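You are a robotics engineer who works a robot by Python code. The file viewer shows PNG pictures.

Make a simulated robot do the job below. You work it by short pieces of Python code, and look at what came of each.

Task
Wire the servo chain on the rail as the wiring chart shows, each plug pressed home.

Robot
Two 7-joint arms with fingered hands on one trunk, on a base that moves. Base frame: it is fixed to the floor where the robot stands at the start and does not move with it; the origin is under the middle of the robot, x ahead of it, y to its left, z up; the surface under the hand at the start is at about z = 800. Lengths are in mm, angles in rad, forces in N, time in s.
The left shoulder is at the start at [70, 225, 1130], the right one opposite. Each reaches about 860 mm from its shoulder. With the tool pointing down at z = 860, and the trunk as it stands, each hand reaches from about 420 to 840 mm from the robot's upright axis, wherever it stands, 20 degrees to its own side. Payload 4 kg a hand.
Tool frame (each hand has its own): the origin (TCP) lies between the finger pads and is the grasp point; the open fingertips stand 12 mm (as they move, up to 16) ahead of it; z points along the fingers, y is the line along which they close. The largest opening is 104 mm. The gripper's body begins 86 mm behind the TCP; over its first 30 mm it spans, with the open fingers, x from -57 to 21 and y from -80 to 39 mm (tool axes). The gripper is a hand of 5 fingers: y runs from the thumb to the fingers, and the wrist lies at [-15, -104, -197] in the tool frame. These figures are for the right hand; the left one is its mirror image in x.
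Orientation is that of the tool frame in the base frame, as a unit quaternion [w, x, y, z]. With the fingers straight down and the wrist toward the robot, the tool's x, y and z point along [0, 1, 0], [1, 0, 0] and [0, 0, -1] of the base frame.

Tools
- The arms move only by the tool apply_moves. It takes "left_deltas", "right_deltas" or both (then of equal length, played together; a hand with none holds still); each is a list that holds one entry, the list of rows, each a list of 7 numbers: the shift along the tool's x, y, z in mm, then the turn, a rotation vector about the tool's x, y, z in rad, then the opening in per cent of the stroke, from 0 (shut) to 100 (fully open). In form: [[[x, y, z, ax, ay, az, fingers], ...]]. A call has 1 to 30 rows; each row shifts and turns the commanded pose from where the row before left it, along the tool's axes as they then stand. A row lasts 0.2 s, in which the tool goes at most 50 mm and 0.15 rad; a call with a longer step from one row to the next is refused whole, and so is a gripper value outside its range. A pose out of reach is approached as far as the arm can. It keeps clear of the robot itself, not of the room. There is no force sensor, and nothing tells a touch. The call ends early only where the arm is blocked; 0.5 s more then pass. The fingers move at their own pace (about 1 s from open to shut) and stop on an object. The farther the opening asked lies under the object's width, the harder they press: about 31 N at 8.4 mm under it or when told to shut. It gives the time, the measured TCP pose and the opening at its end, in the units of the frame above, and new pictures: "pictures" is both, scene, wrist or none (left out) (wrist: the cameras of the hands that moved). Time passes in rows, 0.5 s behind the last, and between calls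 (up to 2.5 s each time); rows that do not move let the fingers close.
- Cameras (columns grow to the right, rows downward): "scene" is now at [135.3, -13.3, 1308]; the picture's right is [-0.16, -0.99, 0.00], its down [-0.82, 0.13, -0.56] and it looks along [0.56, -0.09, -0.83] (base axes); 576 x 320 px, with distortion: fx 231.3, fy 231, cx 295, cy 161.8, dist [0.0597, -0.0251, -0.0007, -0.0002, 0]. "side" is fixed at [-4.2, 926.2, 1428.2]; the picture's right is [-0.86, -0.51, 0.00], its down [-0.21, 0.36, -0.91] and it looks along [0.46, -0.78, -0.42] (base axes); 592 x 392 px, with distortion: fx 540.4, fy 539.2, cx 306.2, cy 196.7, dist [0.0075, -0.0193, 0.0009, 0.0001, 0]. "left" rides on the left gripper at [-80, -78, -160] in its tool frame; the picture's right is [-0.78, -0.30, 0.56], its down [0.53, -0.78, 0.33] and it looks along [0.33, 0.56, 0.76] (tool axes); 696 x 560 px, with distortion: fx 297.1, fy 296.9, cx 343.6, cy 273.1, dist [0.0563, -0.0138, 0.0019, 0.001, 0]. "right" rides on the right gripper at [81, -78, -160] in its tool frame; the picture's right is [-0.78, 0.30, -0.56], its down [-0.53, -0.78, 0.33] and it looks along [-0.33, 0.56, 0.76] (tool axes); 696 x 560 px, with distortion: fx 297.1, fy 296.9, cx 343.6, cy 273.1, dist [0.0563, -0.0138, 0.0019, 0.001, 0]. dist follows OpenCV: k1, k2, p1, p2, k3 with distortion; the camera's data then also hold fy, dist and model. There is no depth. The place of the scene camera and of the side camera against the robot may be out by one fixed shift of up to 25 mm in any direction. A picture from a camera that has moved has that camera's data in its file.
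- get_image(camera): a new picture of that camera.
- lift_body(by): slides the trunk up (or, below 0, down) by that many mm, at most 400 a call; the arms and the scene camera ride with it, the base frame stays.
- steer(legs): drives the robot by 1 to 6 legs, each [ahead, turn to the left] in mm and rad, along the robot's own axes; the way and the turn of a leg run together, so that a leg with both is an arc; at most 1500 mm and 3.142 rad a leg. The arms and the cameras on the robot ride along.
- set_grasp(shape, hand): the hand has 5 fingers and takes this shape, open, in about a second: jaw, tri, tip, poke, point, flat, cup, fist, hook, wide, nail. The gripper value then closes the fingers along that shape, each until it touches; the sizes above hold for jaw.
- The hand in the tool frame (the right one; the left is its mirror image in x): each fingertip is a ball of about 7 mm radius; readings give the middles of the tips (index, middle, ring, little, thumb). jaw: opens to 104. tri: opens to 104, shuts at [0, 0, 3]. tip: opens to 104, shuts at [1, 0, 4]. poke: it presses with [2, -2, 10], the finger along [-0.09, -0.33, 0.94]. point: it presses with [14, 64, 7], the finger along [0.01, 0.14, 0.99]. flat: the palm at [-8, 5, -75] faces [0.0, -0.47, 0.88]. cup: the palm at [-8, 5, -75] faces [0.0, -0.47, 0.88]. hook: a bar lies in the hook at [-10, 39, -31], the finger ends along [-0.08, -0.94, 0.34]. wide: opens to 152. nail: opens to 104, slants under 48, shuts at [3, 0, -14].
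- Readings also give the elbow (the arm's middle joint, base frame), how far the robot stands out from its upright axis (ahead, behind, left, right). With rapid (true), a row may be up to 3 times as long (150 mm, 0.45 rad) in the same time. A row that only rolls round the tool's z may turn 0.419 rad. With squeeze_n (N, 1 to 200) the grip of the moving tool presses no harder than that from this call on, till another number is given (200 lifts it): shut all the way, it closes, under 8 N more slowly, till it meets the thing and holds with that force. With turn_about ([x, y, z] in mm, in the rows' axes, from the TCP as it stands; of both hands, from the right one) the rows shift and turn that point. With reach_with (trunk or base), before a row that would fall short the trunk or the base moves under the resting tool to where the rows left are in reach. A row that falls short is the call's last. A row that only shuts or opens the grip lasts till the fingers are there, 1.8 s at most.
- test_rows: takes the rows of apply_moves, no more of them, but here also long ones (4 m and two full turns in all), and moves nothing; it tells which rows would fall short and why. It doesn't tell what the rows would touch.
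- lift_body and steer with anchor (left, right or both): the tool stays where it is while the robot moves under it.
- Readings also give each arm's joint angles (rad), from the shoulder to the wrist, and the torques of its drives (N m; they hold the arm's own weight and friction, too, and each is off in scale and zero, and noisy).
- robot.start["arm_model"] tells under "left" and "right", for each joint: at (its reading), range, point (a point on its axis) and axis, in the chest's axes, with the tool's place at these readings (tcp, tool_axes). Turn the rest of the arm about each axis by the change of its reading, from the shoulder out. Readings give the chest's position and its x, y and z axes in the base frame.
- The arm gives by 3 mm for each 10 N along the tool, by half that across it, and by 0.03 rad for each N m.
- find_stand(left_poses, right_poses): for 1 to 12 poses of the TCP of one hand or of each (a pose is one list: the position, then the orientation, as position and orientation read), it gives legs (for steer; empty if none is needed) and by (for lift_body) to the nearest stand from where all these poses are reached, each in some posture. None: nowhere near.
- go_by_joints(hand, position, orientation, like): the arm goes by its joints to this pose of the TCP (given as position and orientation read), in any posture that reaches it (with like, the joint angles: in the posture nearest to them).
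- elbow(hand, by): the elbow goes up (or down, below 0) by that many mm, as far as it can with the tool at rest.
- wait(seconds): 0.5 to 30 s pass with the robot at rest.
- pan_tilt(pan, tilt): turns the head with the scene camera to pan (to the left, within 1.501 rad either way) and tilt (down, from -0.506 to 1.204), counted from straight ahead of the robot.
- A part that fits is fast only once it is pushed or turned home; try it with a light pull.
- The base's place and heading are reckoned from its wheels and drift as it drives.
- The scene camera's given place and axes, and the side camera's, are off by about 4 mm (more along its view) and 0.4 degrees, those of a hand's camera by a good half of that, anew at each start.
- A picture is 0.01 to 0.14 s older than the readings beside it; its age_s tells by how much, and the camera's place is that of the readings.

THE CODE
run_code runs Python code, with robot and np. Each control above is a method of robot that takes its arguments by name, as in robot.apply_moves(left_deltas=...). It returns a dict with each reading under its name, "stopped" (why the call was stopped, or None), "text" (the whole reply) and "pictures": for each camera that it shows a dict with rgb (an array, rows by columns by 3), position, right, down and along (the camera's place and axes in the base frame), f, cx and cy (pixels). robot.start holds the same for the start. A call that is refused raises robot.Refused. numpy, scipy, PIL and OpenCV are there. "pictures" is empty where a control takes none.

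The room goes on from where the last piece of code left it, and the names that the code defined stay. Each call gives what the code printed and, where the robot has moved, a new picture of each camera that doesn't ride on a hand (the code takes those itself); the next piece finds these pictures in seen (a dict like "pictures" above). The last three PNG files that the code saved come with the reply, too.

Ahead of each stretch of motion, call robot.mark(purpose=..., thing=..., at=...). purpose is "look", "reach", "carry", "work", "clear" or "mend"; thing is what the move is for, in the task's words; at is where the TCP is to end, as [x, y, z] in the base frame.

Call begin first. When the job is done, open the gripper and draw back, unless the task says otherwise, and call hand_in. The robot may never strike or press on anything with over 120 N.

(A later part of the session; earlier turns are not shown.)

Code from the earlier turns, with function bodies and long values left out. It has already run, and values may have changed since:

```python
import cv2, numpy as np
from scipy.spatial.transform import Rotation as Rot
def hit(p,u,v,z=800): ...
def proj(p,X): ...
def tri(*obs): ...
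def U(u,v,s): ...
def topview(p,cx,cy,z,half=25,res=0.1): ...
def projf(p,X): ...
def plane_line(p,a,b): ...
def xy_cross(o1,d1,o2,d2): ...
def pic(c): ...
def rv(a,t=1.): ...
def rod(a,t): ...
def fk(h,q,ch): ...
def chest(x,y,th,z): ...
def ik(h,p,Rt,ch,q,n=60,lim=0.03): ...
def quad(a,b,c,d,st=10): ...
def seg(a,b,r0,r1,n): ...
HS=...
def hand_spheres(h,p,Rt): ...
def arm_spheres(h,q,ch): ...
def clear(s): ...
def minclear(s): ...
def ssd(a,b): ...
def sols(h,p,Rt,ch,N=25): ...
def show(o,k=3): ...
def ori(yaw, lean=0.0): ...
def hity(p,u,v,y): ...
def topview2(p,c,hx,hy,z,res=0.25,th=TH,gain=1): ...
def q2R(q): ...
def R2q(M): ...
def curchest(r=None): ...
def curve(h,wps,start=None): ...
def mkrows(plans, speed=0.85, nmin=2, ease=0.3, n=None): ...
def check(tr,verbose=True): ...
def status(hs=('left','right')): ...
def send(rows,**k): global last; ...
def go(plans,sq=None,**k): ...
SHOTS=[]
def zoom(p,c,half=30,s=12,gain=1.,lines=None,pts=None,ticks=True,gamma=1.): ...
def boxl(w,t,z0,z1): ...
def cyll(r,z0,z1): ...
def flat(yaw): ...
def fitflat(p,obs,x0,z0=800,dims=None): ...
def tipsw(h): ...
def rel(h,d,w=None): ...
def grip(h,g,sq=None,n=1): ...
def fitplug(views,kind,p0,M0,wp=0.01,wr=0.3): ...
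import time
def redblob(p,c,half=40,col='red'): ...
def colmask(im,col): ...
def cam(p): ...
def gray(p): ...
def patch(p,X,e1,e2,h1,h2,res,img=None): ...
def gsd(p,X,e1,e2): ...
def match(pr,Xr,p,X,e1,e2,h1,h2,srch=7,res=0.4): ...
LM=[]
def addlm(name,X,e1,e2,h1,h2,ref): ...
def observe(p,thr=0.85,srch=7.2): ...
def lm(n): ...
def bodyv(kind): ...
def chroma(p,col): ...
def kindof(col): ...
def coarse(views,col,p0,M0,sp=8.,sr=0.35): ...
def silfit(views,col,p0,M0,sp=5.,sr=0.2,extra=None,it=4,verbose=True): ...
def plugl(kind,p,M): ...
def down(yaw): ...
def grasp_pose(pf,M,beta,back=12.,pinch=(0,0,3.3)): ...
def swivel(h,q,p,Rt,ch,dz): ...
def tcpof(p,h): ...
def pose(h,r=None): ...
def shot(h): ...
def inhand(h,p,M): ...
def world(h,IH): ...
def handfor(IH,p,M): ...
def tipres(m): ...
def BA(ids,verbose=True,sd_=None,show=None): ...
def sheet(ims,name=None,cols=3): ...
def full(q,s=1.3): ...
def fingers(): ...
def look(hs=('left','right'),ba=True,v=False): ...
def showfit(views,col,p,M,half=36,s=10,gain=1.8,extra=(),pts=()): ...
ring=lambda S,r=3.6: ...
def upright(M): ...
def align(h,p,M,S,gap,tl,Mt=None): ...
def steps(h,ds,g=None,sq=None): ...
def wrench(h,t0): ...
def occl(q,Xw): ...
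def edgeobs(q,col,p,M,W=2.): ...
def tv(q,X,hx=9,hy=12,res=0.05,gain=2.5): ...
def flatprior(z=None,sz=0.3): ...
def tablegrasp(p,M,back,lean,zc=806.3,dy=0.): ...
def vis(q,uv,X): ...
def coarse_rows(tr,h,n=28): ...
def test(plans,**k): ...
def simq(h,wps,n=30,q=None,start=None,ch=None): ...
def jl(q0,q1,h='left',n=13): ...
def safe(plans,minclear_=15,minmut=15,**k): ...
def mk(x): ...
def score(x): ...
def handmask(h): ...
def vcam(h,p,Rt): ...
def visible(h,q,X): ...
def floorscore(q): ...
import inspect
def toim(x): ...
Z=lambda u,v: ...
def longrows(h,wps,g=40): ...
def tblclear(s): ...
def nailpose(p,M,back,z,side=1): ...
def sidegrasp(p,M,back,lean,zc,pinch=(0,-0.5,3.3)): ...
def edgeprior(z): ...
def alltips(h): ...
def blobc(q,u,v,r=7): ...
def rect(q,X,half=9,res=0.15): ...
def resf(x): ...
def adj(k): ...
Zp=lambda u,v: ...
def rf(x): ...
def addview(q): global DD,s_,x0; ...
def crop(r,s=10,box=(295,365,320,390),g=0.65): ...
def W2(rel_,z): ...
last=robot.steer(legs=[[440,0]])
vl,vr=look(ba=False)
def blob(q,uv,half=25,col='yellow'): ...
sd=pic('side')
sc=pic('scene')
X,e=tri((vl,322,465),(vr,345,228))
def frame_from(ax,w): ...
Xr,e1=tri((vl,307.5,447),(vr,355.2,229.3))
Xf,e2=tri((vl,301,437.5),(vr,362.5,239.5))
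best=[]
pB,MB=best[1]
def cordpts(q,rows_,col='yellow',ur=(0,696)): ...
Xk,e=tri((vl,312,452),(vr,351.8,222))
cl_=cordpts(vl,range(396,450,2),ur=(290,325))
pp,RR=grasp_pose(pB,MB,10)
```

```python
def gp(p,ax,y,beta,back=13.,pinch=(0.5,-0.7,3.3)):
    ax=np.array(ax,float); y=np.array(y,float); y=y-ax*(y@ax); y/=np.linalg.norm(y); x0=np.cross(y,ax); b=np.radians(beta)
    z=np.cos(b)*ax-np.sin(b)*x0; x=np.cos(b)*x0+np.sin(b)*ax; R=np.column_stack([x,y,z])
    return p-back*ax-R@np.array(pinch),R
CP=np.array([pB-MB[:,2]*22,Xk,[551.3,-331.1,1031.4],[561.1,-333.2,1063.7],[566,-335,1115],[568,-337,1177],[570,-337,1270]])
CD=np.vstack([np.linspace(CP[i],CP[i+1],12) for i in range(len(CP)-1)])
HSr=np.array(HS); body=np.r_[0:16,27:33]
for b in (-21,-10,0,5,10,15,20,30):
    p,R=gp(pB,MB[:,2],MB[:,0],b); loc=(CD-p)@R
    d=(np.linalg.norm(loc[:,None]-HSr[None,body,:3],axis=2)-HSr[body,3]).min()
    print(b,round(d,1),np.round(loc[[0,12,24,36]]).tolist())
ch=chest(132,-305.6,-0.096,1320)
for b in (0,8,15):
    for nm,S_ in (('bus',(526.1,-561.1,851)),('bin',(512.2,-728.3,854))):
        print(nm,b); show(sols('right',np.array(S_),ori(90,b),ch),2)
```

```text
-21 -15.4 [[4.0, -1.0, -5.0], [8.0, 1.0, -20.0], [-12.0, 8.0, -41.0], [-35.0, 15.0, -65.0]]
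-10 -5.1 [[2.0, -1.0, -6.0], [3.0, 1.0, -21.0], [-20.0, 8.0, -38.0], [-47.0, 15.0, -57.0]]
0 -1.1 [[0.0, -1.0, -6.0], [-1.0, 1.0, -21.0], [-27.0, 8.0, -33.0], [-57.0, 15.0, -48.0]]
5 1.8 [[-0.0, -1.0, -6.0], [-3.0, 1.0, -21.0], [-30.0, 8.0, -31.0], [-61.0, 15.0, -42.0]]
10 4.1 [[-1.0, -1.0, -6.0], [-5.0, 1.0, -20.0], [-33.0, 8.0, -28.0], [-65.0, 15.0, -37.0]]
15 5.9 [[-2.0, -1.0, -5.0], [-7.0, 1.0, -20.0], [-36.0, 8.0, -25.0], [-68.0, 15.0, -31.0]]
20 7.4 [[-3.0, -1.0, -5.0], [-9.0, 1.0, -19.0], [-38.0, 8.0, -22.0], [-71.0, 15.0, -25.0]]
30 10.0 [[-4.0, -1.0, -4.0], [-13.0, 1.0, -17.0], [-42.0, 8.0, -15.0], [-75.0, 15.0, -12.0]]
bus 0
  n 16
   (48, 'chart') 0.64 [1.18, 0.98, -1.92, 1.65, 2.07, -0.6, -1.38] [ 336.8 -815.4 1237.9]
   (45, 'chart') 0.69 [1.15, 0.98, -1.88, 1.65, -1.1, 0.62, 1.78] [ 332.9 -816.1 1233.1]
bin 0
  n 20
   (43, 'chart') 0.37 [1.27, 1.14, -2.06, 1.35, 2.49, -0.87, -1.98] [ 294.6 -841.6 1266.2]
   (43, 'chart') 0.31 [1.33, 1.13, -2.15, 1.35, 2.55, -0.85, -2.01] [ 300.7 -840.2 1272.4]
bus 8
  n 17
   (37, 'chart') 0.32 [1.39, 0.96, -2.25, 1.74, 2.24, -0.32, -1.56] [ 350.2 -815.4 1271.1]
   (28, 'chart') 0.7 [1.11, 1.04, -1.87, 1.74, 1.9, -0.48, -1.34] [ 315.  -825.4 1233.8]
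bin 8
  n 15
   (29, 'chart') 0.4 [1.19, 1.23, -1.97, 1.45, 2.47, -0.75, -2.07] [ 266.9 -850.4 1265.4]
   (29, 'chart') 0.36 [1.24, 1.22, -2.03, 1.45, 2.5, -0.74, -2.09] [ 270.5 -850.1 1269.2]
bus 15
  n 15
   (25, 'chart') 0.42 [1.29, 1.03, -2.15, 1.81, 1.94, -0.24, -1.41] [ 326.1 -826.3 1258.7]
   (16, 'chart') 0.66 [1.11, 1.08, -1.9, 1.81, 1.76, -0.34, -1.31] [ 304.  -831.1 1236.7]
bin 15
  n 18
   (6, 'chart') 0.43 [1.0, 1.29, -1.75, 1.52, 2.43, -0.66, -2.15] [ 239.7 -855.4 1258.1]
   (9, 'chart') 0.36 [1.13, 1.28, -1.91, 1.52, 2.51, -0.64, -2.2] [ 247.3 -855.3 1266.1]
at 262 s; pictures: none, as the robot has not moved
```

```python
pL,RL=pose('left'); pR,RR=pose('right'); print(pL,pR)
ch=curchest(); ch=(np.array([132.,-305.6,1320.5]),chest(132,-305.6,-0.096,1320)[1])
def Rz(d): return Rot.from_rotvec([0,0,np.radians(d)]).as_matrix()
def mutual(ql,qr,ch):
    a=arm_spheres('left',ql,ch); b=arm_spheres('right',qr,ch)
    return float((np.linalg.norm(a[:,None,:3]-b[None,:,:3],axis=2)-a[:,None,3]-b[None,:,3]).min())
def pathclear(h,Q,ch,st=3):
    m=(1e9,'')
    for q in list(Q[::st])+[Q[-1]]:
        c=clear(arm_spheres(h,q,ch)); k=min(c,key=c.get)
        if c[k]<m[0]: m=(c[k],k)
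    return m
rng=np.random.default_rng(2); res=[]; t0=time.time()
while time.time()-t0<45:
    psi=rng.uniform(0,50); d=np.array([rng.uniform(0,130),rng.uniform(-80,80),rng.uniform(0,190)])
    T_=Rz(psi); pL2=pL+d; RL2=T_@RL
    pB2=pL2+T_@(pB-pL); MB2=T_@MB
    pg,Rg=gp(pB2,MB2[:,2],MB2[:,0],8); pre=pg-Rg[:,2]*35
    e1,m1,Q1,L1=simq('left',[(pL2,RL2)],n=8,ch=ch)
    e2,m2,Q2,L2=simq('right',[(pre,Rg),(pg,Rg)],n=16,ch=ch)
    if max(e1,e2)>0.005: continue
    c=pathclear('right',Q2,ch)
    res.append((min(m1,m2),L1,L2,c[0],mutual(Q1[-1],Q2[-1],ch),psi,d,c[1],Q2[-1],Q1[-1],pg))
print(len(res))
res.sort(key=lambda r:r[1]+r[2]-8*min(r[0],0.35)-0.08*min(r[3],60))
for r_ in res[:12]: print(np.round(r_[:6],2).tolist(),np.round(r_[6]),r_[7],np.round(r_[8],1),np.round(r_[9],1),np.round(r_[10]))
```

```text
[ 559.8 -351.3 1311.1] [ 538.8 -582.6 1176.4]
496
[0.19, 2.42, 9.74, 63.34, 217.33, 5.41] [94. 60. 47.] chart [ 1.3  0.4 -1.9  2.  -0.2 -1.   0.6] [ 1.7  0.8 -1.2  1.8  1.9 -1.1  0.8] [ 648. -273. 1035.]
[0.18, 2.68, 9.8, 88.99, 217.33, 2.43] [85. 61. 83.] cyc [ 1.4  0.3 -1.9  2.1 -0.1 -1.1  0.7] [ 1.8  0.8 -1.2  1.7  2.  -1.1  0.8] [ 641. -272. 1071.]
[0.31, 3.83, 9.69, 72.07, 217.33, 32.96] [121. -23. 123.] cyc [ 1.4  0.8 -1.6  2.   1.3 -0.2 -1. ] [ 2.   0.6 -1.4  1.7  1.5 -1.1  1.6] [ 668. -361. 1110.]
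[0.25, 3.57, 9.64, 75.34, 217.34, 29.15] [107.  78. 120.] chart [ 1.3  0.5 -1.6  2.   0.5 -0.5 -0.2] [ 1.9  0.9 -1.3  1.8  1.7 -1.2  1.4] [ 655. -259. 1107.]
[0.21, 3.13, 9.59, 58.41, 217.34, 22.33] [105.  52. 104.] chart [ 1.2  0.6 -1.6  2.   0.2 -0.6  0. ] [ 1.9  0.8 -1.3  1.8  1.7 -1.1  1.3] [ 654. -284. 1092.]
[0.09, 2.3, 9.74, 74.3, 217.33, 5.52] [ 7. 77. 85.] chart [ 1.4  0.2 -2.   2.2 -0.1 -1.3  0.7] [ 1.8  1.  -1.1  2.   2.  -1.1  1. ] [ 562. -256. 1072.]
[0.2, 3.33, 9.59, 66.65, 217.34, 19.84] [122. -13. 112.] cyc [ 1.2  0.7 -1.5  2.   0.4 -0.5 -0.1] [ 1.9  0.6 -1.3  1.6  1.7 -1.1  1.3] [ 673. -349. 1100.]
[0.33, 3.92, 9.7, 56.27, 217.32, 33.66] [123. -31.  94.] cyc [ 1.3  0.8 -1.6  1.9  1.6 -0.2 -1.3] [ 2.   0.6 -1.4  1.8  1.4 -1.1  1.7] [ 670. -369. 1082.]
[0.24, 3.55, 9.66, 91.41, 217.33, 30.47] [101. -30. 139.] chart [ 1.3  0.9 -1.6  2.1  1.  -0.3 -0.7] [ 2.   0.6 -1.3  1.7  1.5 -1.2  1.6] [ 649. -367. 1127.]
[0.27, 3.82, 9.63, 82.67, 217.34, 28.44] [125.  34. 140.] cyc [ 1.3  0.6 -1.6  2.   0.7 -0.4 -0.3] [ 2.   0.7 -1.3  1.7  1.6 -1.2  1.4] [ 673. -303. 1128.]
[0.29, 4.01, 9.62, 71.73, 217.33, 27.55] [126. -76. 137.] cyc [ 1.4  0.9 -1.6  2.   1.3 -0.2 -1. ] [ 2.   0.4 -1.4  1.5  1.5 -1.1  1.5] [ 674. -413. 1124.]
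[0.17, 2.75, 9.67, 56.81, 217.33, 9.24] [102.  35.  86.] chart [ 1.3  0.5 -1.7  2.1 -0.  -0.8  0.4] [ 1.8  0.8 -1.2  1.7  1.9 -1.1  1. ] [ 655. -299. 1074.]
at 262 s; pictures: none, as the robot has not moved
```

```python
psi=20; d=np.array([95,10,100.]); T_=Rz(psi); pL2=pL+d; RL2=T_@RL
pB2=pL2+T_@(pB-pL); MB2=T_@MB
pg,Rg=gp(pB2,MB2[:,2],MB2[:,0],8); pre=pg-Rg[:,2]*50+Rg[:,0]*12
e2,m2,Q2,L2=simq('right',[(pre,Rg)],n=16,ch=ch); print(e2,m2); print(np.round(Q2[::2],2))
robot.mark(purpose='reach',thing='yellow cable (its hanging plug)',at=[float(x) for x in pg])
ok=safe({'left':[(pL2,RL2)],'right':[(pre,Rg,38)]},n=16)
vl,vr=look(ba=False)
toim(np.hstack([vl['rgb'],vr['rgb']])).save('l.png')
sheet([zoom(q,pB2,half=50,s=9,gain=1.4) for q in (vl,vr)],'fit.png',cols=2)
```

```text
0.00018828439726622834 0.2075152199179815
[[ 1.7  1.1 -1.6  1.7  2.3 -1.5 -0.8]
 [ 1.6  1.1 -1.6  1.8  2.3 -1.3 -0.8]
 [ 1.6  1.1 -1.6  1.9  2.1 -1.1 -0.8]
 [ 1.6  1.1 -1.6  2.   2.  -0.9 -0.8]
 [ 1.6  1.  -1.6  2.2  1.7 -0.7 -0.7]
 [ 1.6  1.  -1.7  2.2  1.3 -0.6 -0.4]
 [ 1.4  0.9 -1.6  2.3  0.8 -0.6 -0.1]
 [ 1.2  0.8 -1.5  2.3  0.4 -0.7  0. ]]
rows 16 ikerr 0.0002 mutual 144
  left clear (133, 'wallB', 16) low 1249 q [1.9, 0.71, -1.28, 1.77, 1.67, -1.07, 1.33] elbow [ 487.4   88.8 1407.1]
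  right clear (25, 'chart', 16) low 1094 q [1.14, 0.75, -1.52, 2.29, 0.21, -0.68, 0.03] elbow [ 390.7 -768.1 1212.1]
left err [-1.4  2.1 -0. ] [0.06, 0.13, -0.14]
right err [-0.2 -0.5  0.6] [-0.17, 0.06, -0.37]
left [654.0, -339.9, 1410.6] open 3.8 q [1.881, 0.721, -1.255, 1.791, 1.66, -1.091, 1.337] elb [486.3, 88.7, 1404.9]
right [598.1, -331.0, 1106.7] open 39.5 q [1.108, 0.744, -1.487, 2.306, 0.227, -0.712, -0.002] elb [393.8, -766.9, 1205.1]
at 266 s; pictures: scene, side, l.png, fit.png
```

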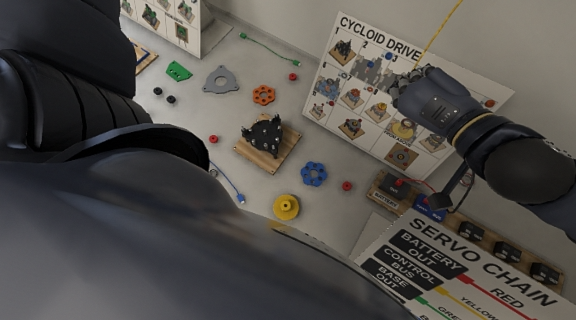

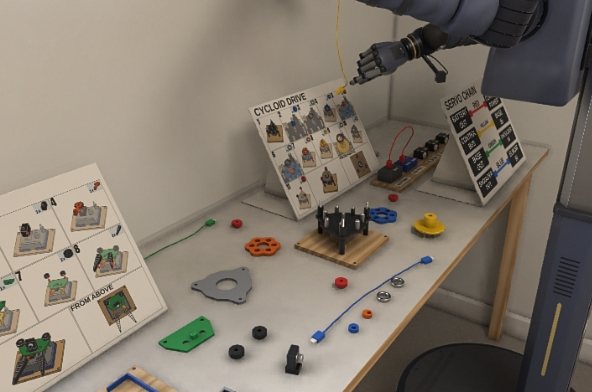

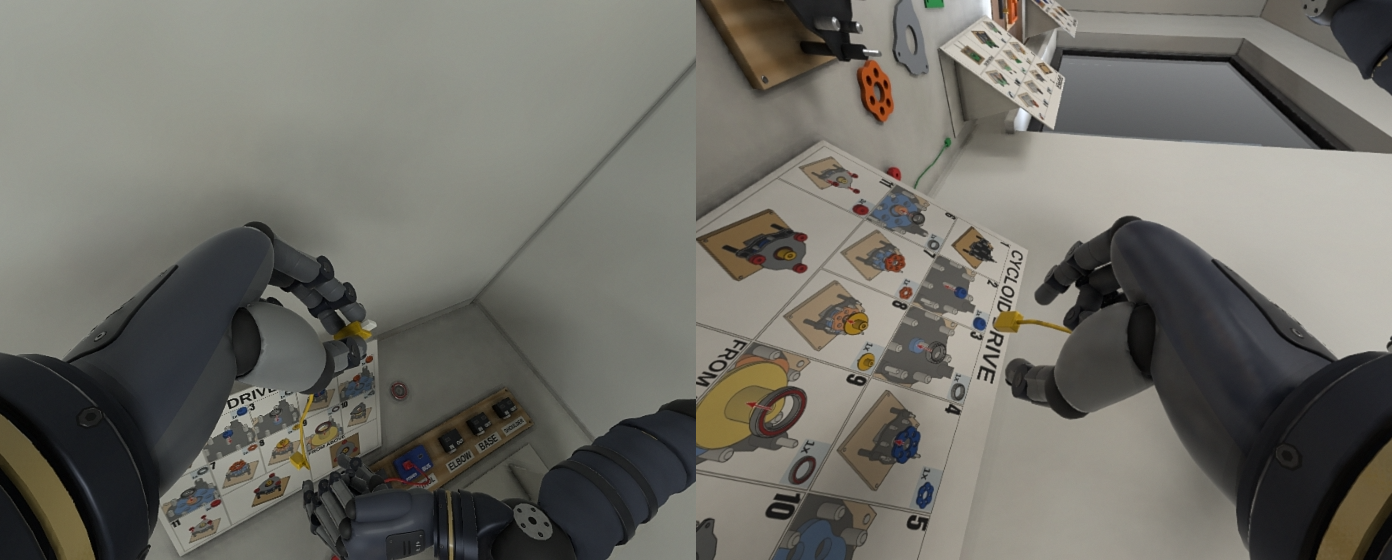

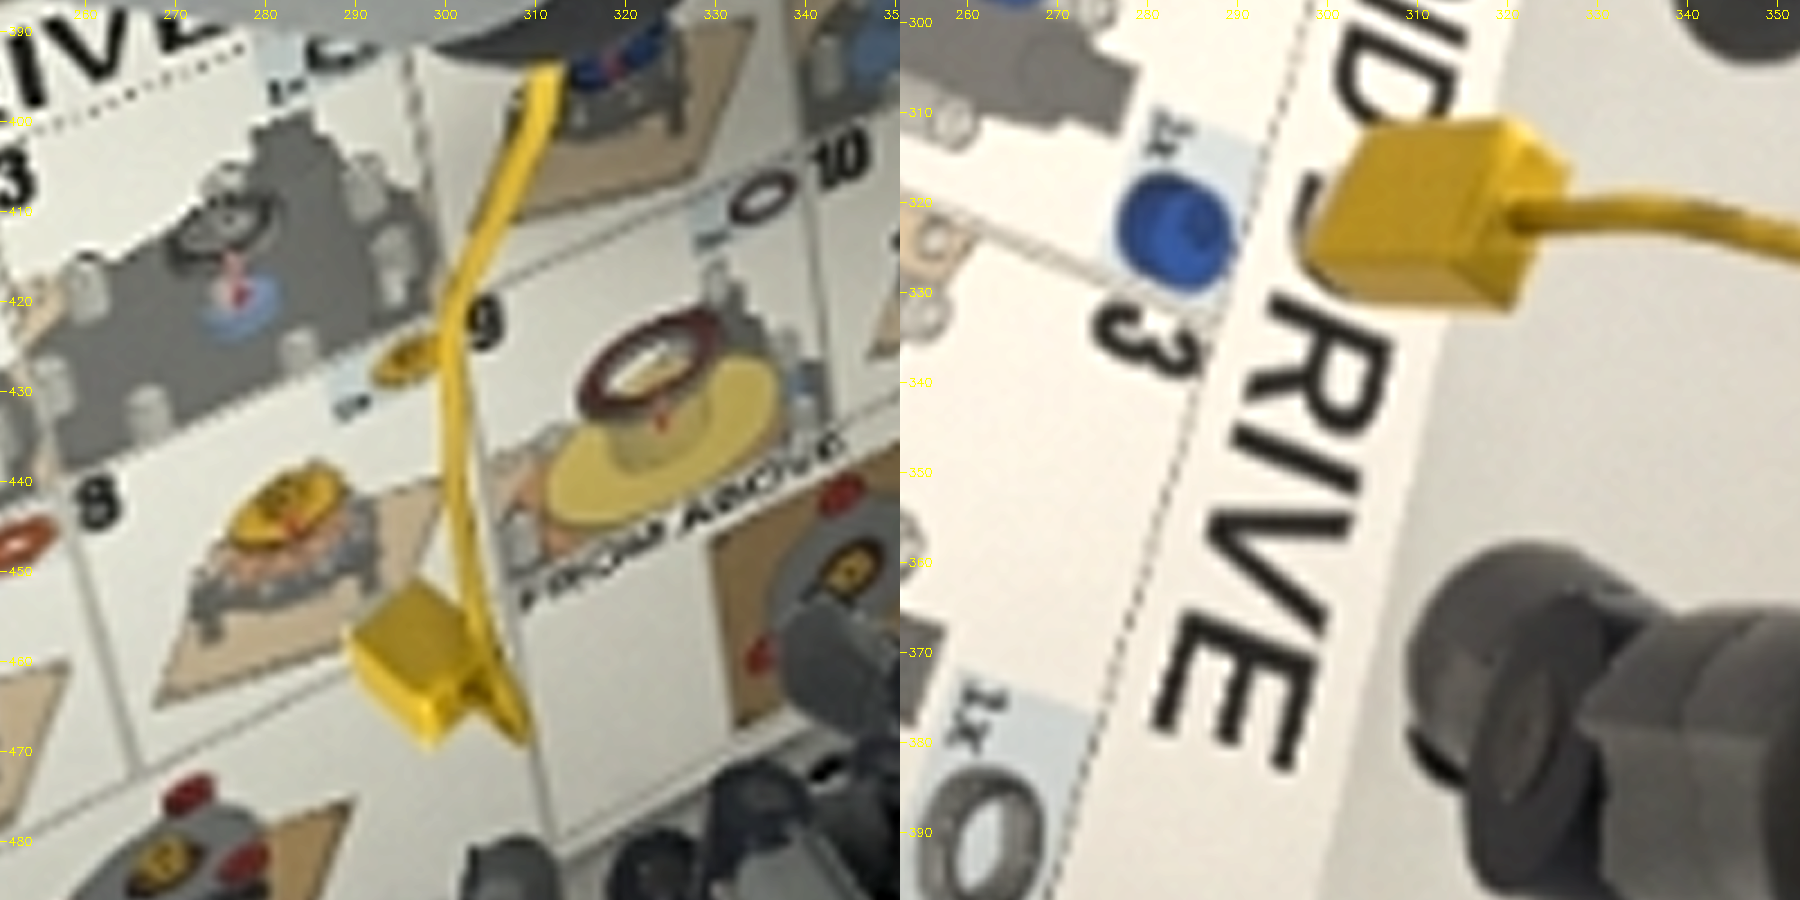

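```python
def fitplug2(views,col,p,M,sp=10,sr=0.25,v=True):
    c=coarse(views,col,p,M,sp=sp,sr=sr); return silfit(views,col,c[0],c[1],sr=0.3,verbose=v)
Xr,e=tri((vl,303,463.5),(vr,321,321.5)); print(Xr,e)
oA=fitplug2([vl,vr],'yellow',Xr+MB2[:,2]*22,MB2,sp=4)
vl2,vr2=look(ba=False)
oB=fitplug2([vl2,vr2],'yellow',oA[0],oA[1])
sheet(showfit([vl2,vr2],'yellow',oB[0],oB[1],half=30,s=12,gain=1.2),'fit.png',cols=2)
```

```text
[ 626.3 -311.7 1090.7] [1.7 1.7]
n [18, 55] rms 0.35 front [ 641.  -307.4 1075.8] axis [0.635, 0.256, -0.729] w [-0.095, 0.962, 0.255] sd [0.18, 0.11, 0.07] [0.7 0.7 0.9]
n [33, 53] rms 0.29 front [ 657.2 -316.7 1074.7] axis [0.698, 0.156, -0.699] w [-0.038, 0.983, 0.182] sd [0.17, 0.09, 0.07] [0.7 0.6 0.8]
at 268 s; pictures: fit.png
```

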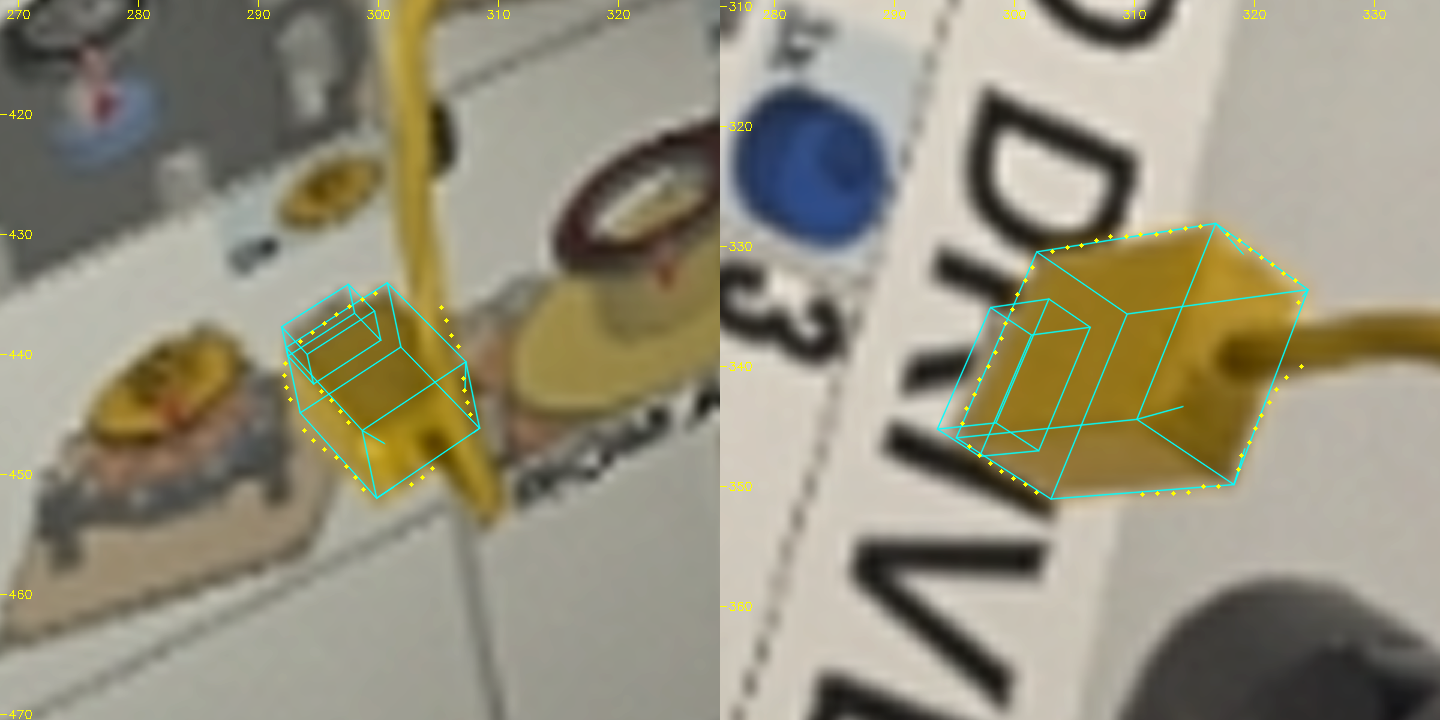

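```python
def track(col,o,n=6,dt=0.8,sp=10):
    global last
    out=[]
    for i in range(n):
        last=robot.wait(seconds=dt); V=look(ba=False)
        o=fitplug2(V,col,o[0],o[1],sp=sp,v=False); out.append(o)
        print(last['clock'],np.round(o[0],1),np.round(o[1][:,2],2),np.round(o[1][:,0],2))
    return out,V
TR,V=track('yellow',oB,n=6)
```

```text
268.6 [ 658.2 -317.3 1074.6] [ 0.7  0.2 -0.7] [-0.   1.   0.2]
269.4 [ 658.2 -317.3 1074.7] [ 0.7  0.2 -0.7] [-0.   1.   0.2]
270.1 [ 658.1 -317.3 1074.7] [ 0.7  0.2 -0.7] [-0.   1.   0.2]
270.9 [ 658.2 -317.4 1074.6] [ 0.7  0.1 -0.7] [-0.   1.   0.2]
271.8 [ 658.1 -317.3 1074.7] [ 0.7  0.2 -0.7] [-0.   1.   0.2]
272.6 [ 658.2 -317.3 1074.7] [ 0.7  0.2 -0.7] [-0.   1.   0.2]
at 273 s; pictures: scene, side
```

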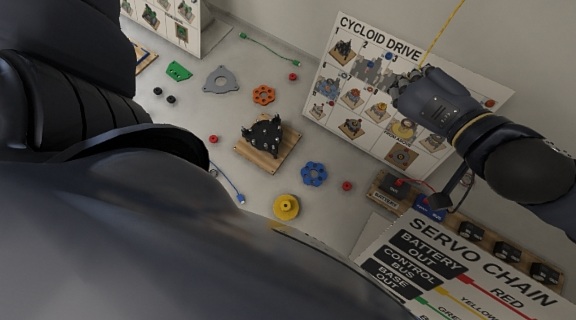

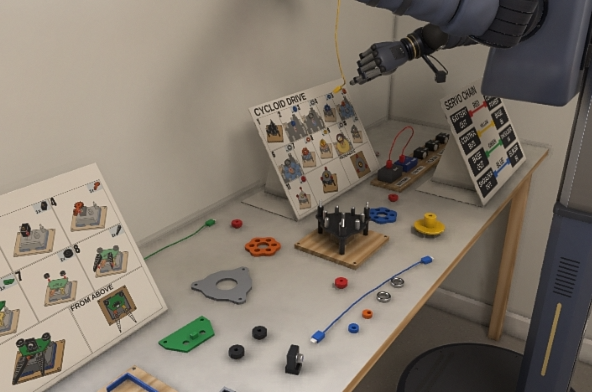

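```python
pB,MB=TR[-1]
pg,Rg=gp(pB,MB[:,2],MB[:,0],8,back=13); 
p_,R_=pose('right'); print(np.round(Rg.T@(p_-pg),1))
safe({'right':[(pg-Rg[:,2]*18+Rg[:,0]*3,Rg,28),(pg,Rg,24)]},n=7)
V=look(ba=False)
o=fitplug2(V,'yellow',pB,MB,sp=3)
def tiprep(h,o,idx=(0,4)):
    tp=[alltips(h)[i] for i in idx]
    for t in tp: print('  tip in plug',np.round(o[1].T@(t-o[0]),1))
    return tp
tp=tiprep('right',o)
sheet(showfit(V,'yellow',o[0],o[1],half=45,s=10,gain=1.3,pts=tp),'fit.png',cols=2)
```

```text
[ 12.9  -6.2 -52.4]
rows 7 ikerr 0.0002 mutual 210
  right clear (26, 'chart', 0) low 1074 q [1.16, 0.67, -1.52, 2.1, 0.33, -0.58, -0.04] elbow [ 412.7 -748.6 1209.9]
right err [-0.1  2.  -0.2] [0.38, -0.12, 0.35]
right [645.1, -317.6, 1086.6] open 23.4 q [1.168, 0.667, -1.531, 2.096, 0.321, -0.569, -0.023] elb [413.0, -748.2, 1210.2]
n [7, 69] rms 0.27 front [ 668.8 -312.1 1073.4] axis [0.697, 0.136, -0.704] w [-0.008, 0.983, 0.183] sd [0.26, 0.15, 0.06] [0.5 0.5 0.5]
  tip in plug [ 16.2  -7.3 -21.5]
  tip in plug [-22.2  -6.  -21.4]
at 274 s; pictures: scene, side, fit.png
```

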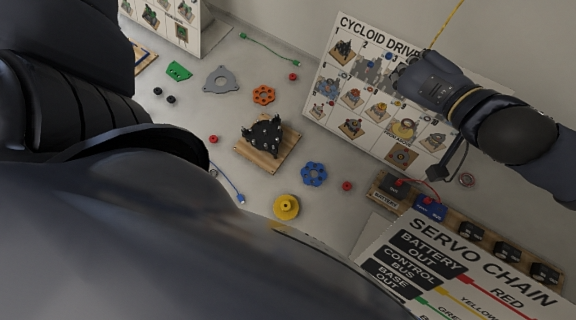

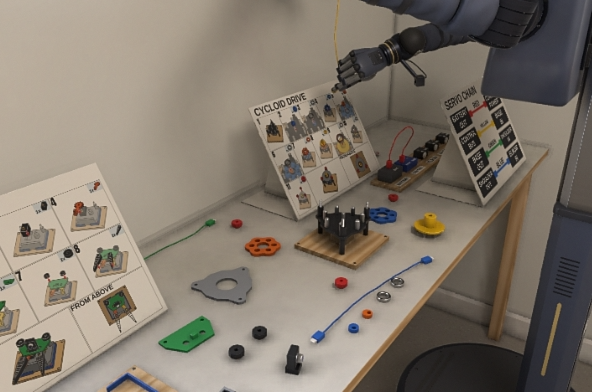

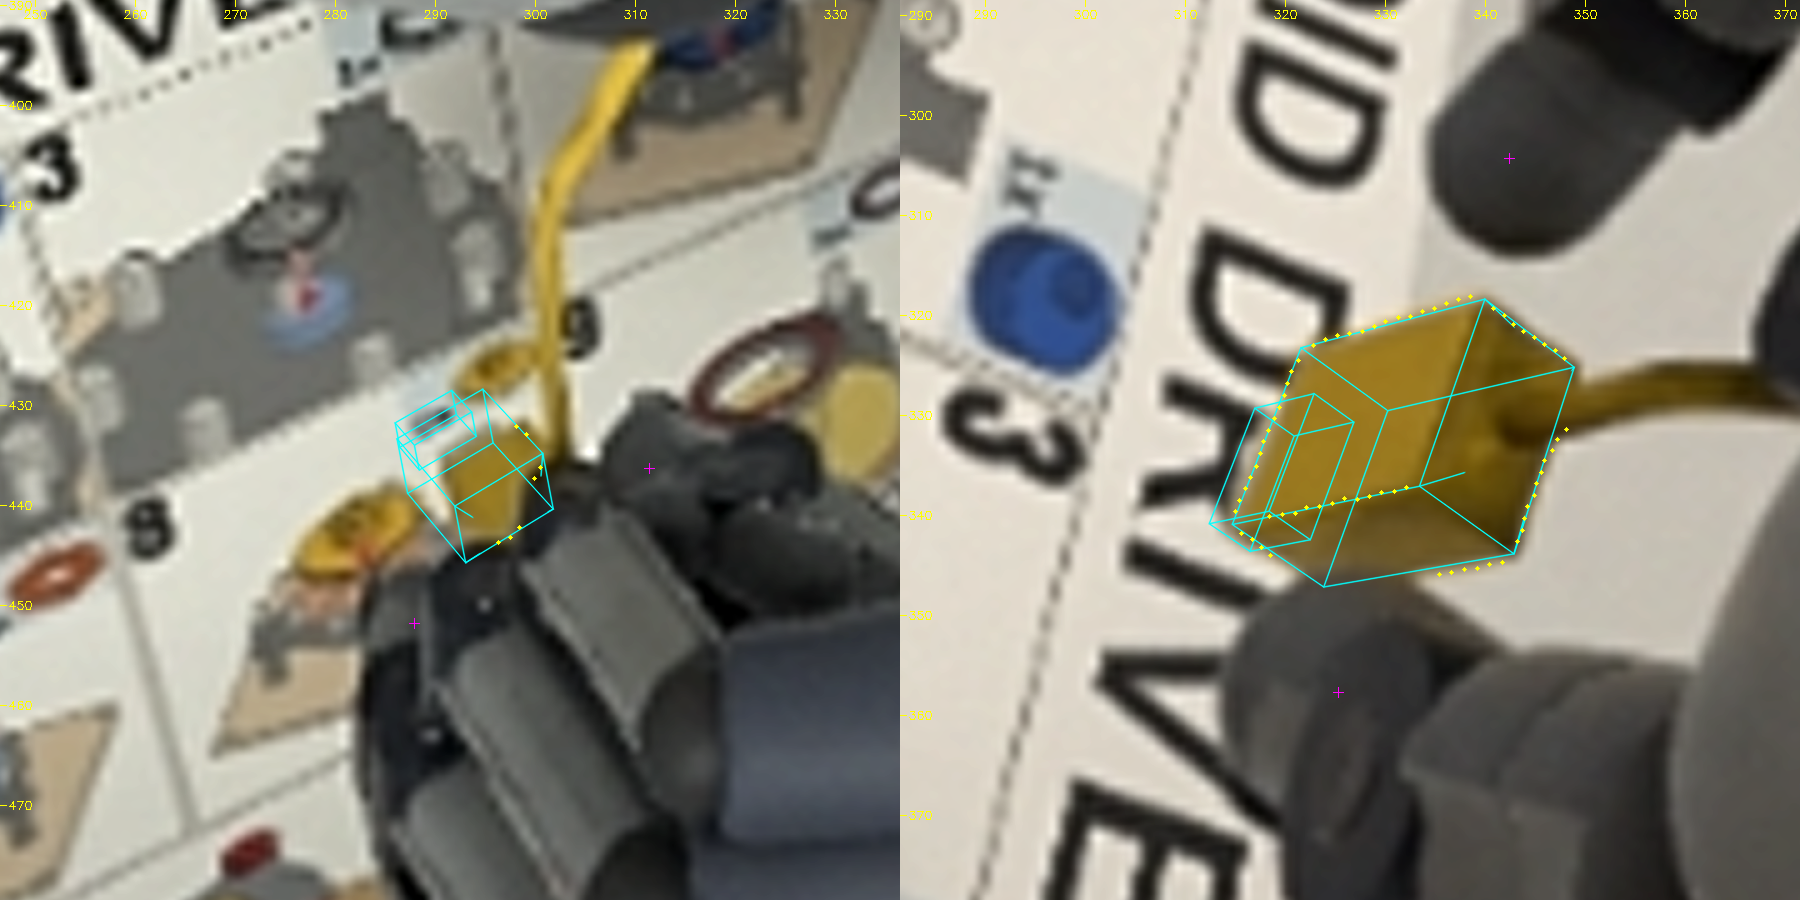

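```python
V2=look(ba=False); sd=pic('side'); sc=pic('scene')
def avg(c,n=6):
    ps=[pic(c) for i in range(n)]; q=dict(ps[0]); q['rgb']=np.mean([p['rgb'] for p in ps],0).astype(np.uint8); return q
sd=avg('side')
o2=silfit([V2[1]],'yellow',o[0],o[1],sp=8)
ims=[zoom(V2[0],pB,half=35,s=12,gain=1.3,lines=plugl('jst',pB,MB)),zoom(V2[1],pB,half=70,s=6,gain=1.6,lines=plugl('jst',pB,MB)),zoom(sd,pB,half=30,s=14,gain=1.2,lines=plugl('jst',pB,MB)),zoom(V2[0],pB,half=35,s=12,gain=1.3)]
sheet(ims,'fit.png',cols=2)
```

```text
n [71] rms 0.23 front [ 662.5 -315.2 1074.7] axis [0.728, 0.169, -0.664] w [-0.019, 0.974, 0.226] sd [1.13, 0.59, 0.15] [0.6 0.7 0.5]
at 274 s; pictures: fit.png
```

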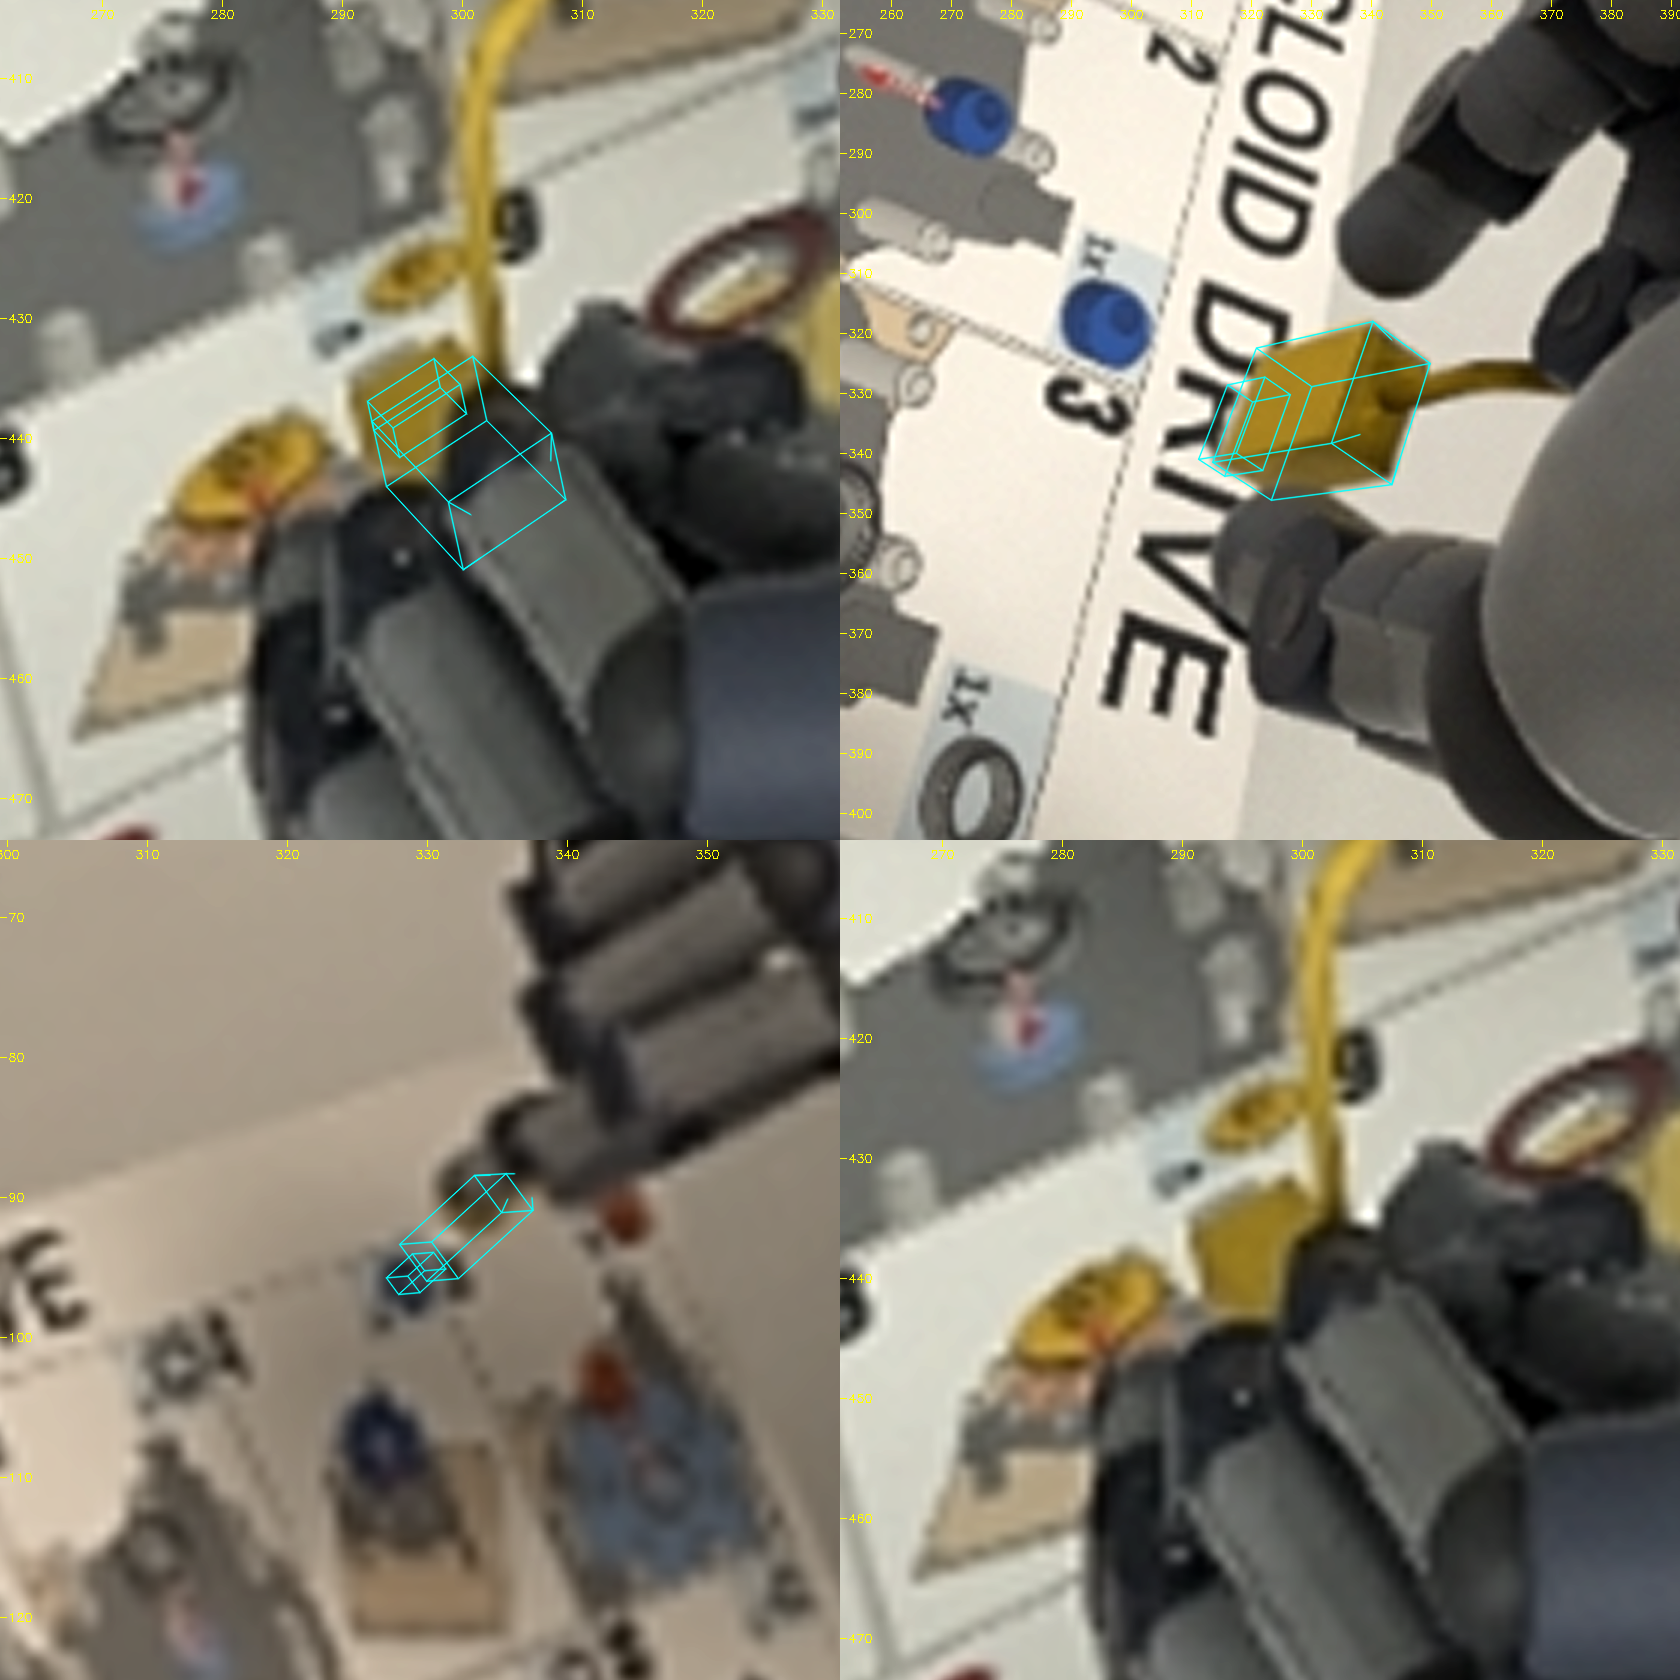

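```python
o3=silfit(V2,'yellow',o2[0],o2[1],sp=3,sr=0.1)
tp=tiprep('right',o3); tiprep('right',o2)
sheet(showfit(V2,'yellow',o3[0],o3[1],half=25,s=16,gain=1.3,pts=tp),'fit.png',cols=2)
p_,R_=pose('right'); print(np.round(R_.T@o3[1],2))
```

```text
n [13, 71] rms 0.29 front [ 662.2 -315.4 1074.7] axis [0.729, 0.163, -0.665] w [-0.011, 0.974, 0.227] sd [0.22, 0.12, 0.06] [0.4 0.5 0.5]
  tip in plug [ 19.7  -3.8 -15.1]
  tip in plug [-18.6  -1.3 -16.2]
  tip in plug [ 19.6  -3.8 -15.2]
  tip in plug [-18.8  -1.5 -16.6]
[[-0.1 -1.   0.1]
 [ 1.  -0.1 -0. ]
 [ 0.   0.1  1. ]]
at 274 s; pictures: fit.png
```

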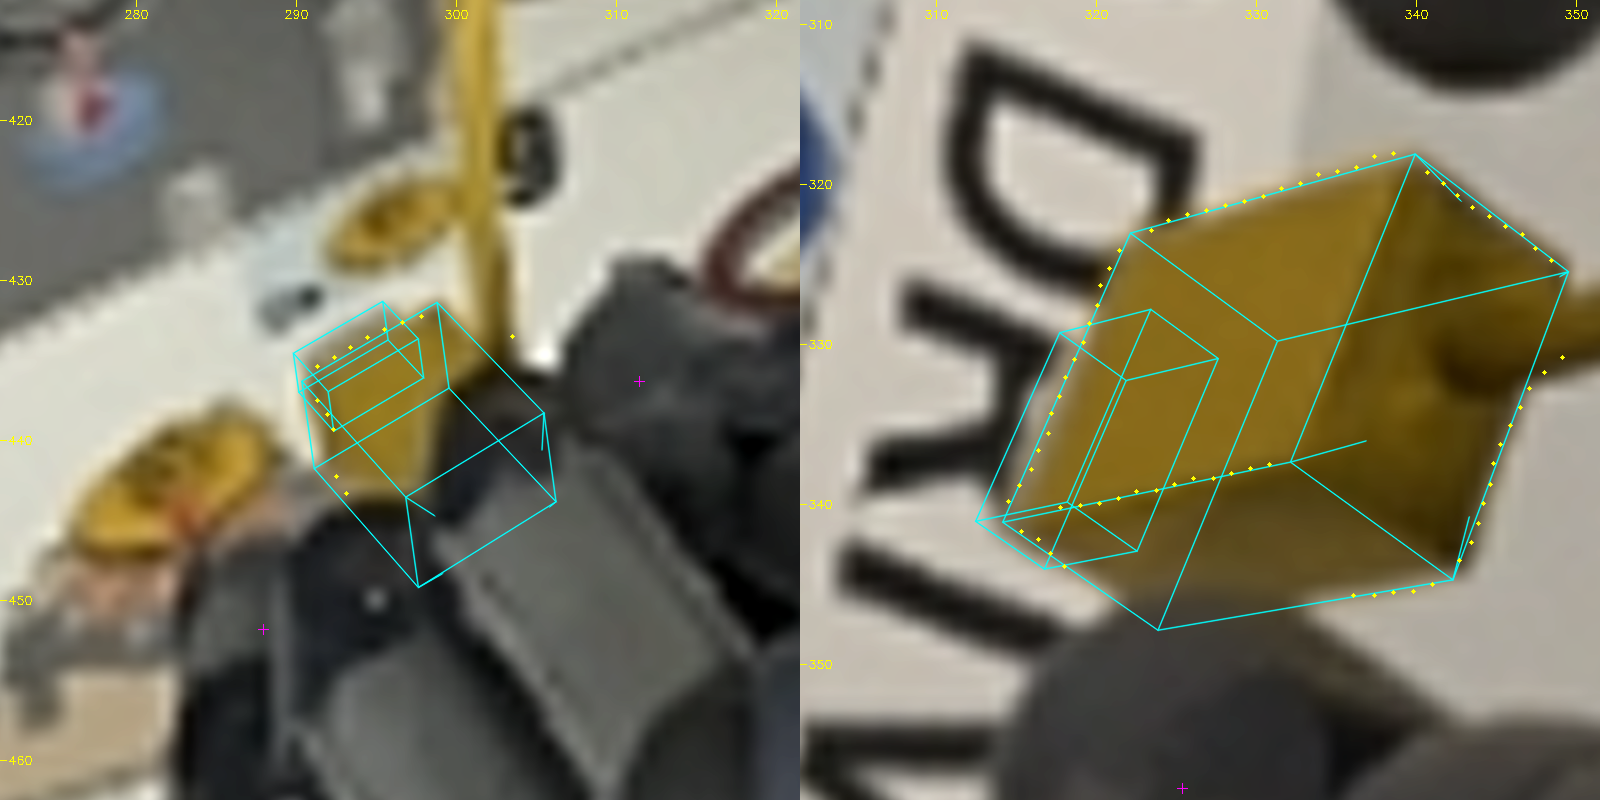

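```python
def corr(h,o,ydir,beta,back,idx=(0,4),dy=0.0,dx=0.0):
    t=np.array([last[h+'_fingertips'][i] for i in idx]); pin=(0.5 if h=='right' else -0.5,-0.7,3.3)
    pg,Rg=gp(o[0],o[1][:,2],ydir,beta,back=back,pinch=pin); return pg+Rg[:,1]*dy+Rg[:,0]*dx,Rg
pg,Rg=corr('right',o3,o3[1][:,0],10,15,dx=-0.4)
p_,R_=pose('right'); print(np.round(R_.T@(pg-p_),1),np.degrees(Rot.from_matrix(R_.T@Rg).as_rotvec()))
go({'right':[(pg,Rg,22)]},n=3)
V=look(ba=False)
o4=fitplug2(V,'yellow',o3[0],o3[1],sp=2,sr=0.06); o4r=silfit([V[1]],'yellow',o4[0],o4[1],sp=3)
tp=tiprep('right',o4); tiprep('right',o4r)
sheet(showfit(V,'yellow',o4[0],o4[1],half=30,s=14,gain=1.3,pts=tp),'fit.png',cols=2)
```

```text
[-2.4 -0.5  1. ] [ 0.5 -5.   3. ]
right err [ 0.8 -2.1 -0.1] [-0.3, 0.14, 0.07]
right [650.6, -318.8, 1089.4] open 22.4 q [1.04, 0.66, -1.45, 2.115, 0.127, -0.607, 0.021] elb [403.4, -745.9, 1179.2]
n [16, 70] rms 0.27 front [ 668.5 -316.7 1073.5] axis [0.705, 0.141, -0.695] w [-0.01, 0.982, 0.189] sd [0.22, 0.11, 0.05] [0.5 0.5 0.5]
n [71] rms 0.2 front [ 666.6 -317.4 1073.7] axis [0.714, 0.152, -0.683] w [-0.014, 0.979, 0.203] sd [1.06, 0.48, 0.08] [0.6 0.6 0.5]
  tip in plug [ 18.9  -2.2 -19.5]
  tip in plug [-20.   -3.6 -19.8]
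  tip in plug [ 19.8  -1.  -17.7]
  tip in plug [-19.1  -2.2 -18.5]
at 275 s; pictures: scene, side, fit.png
```

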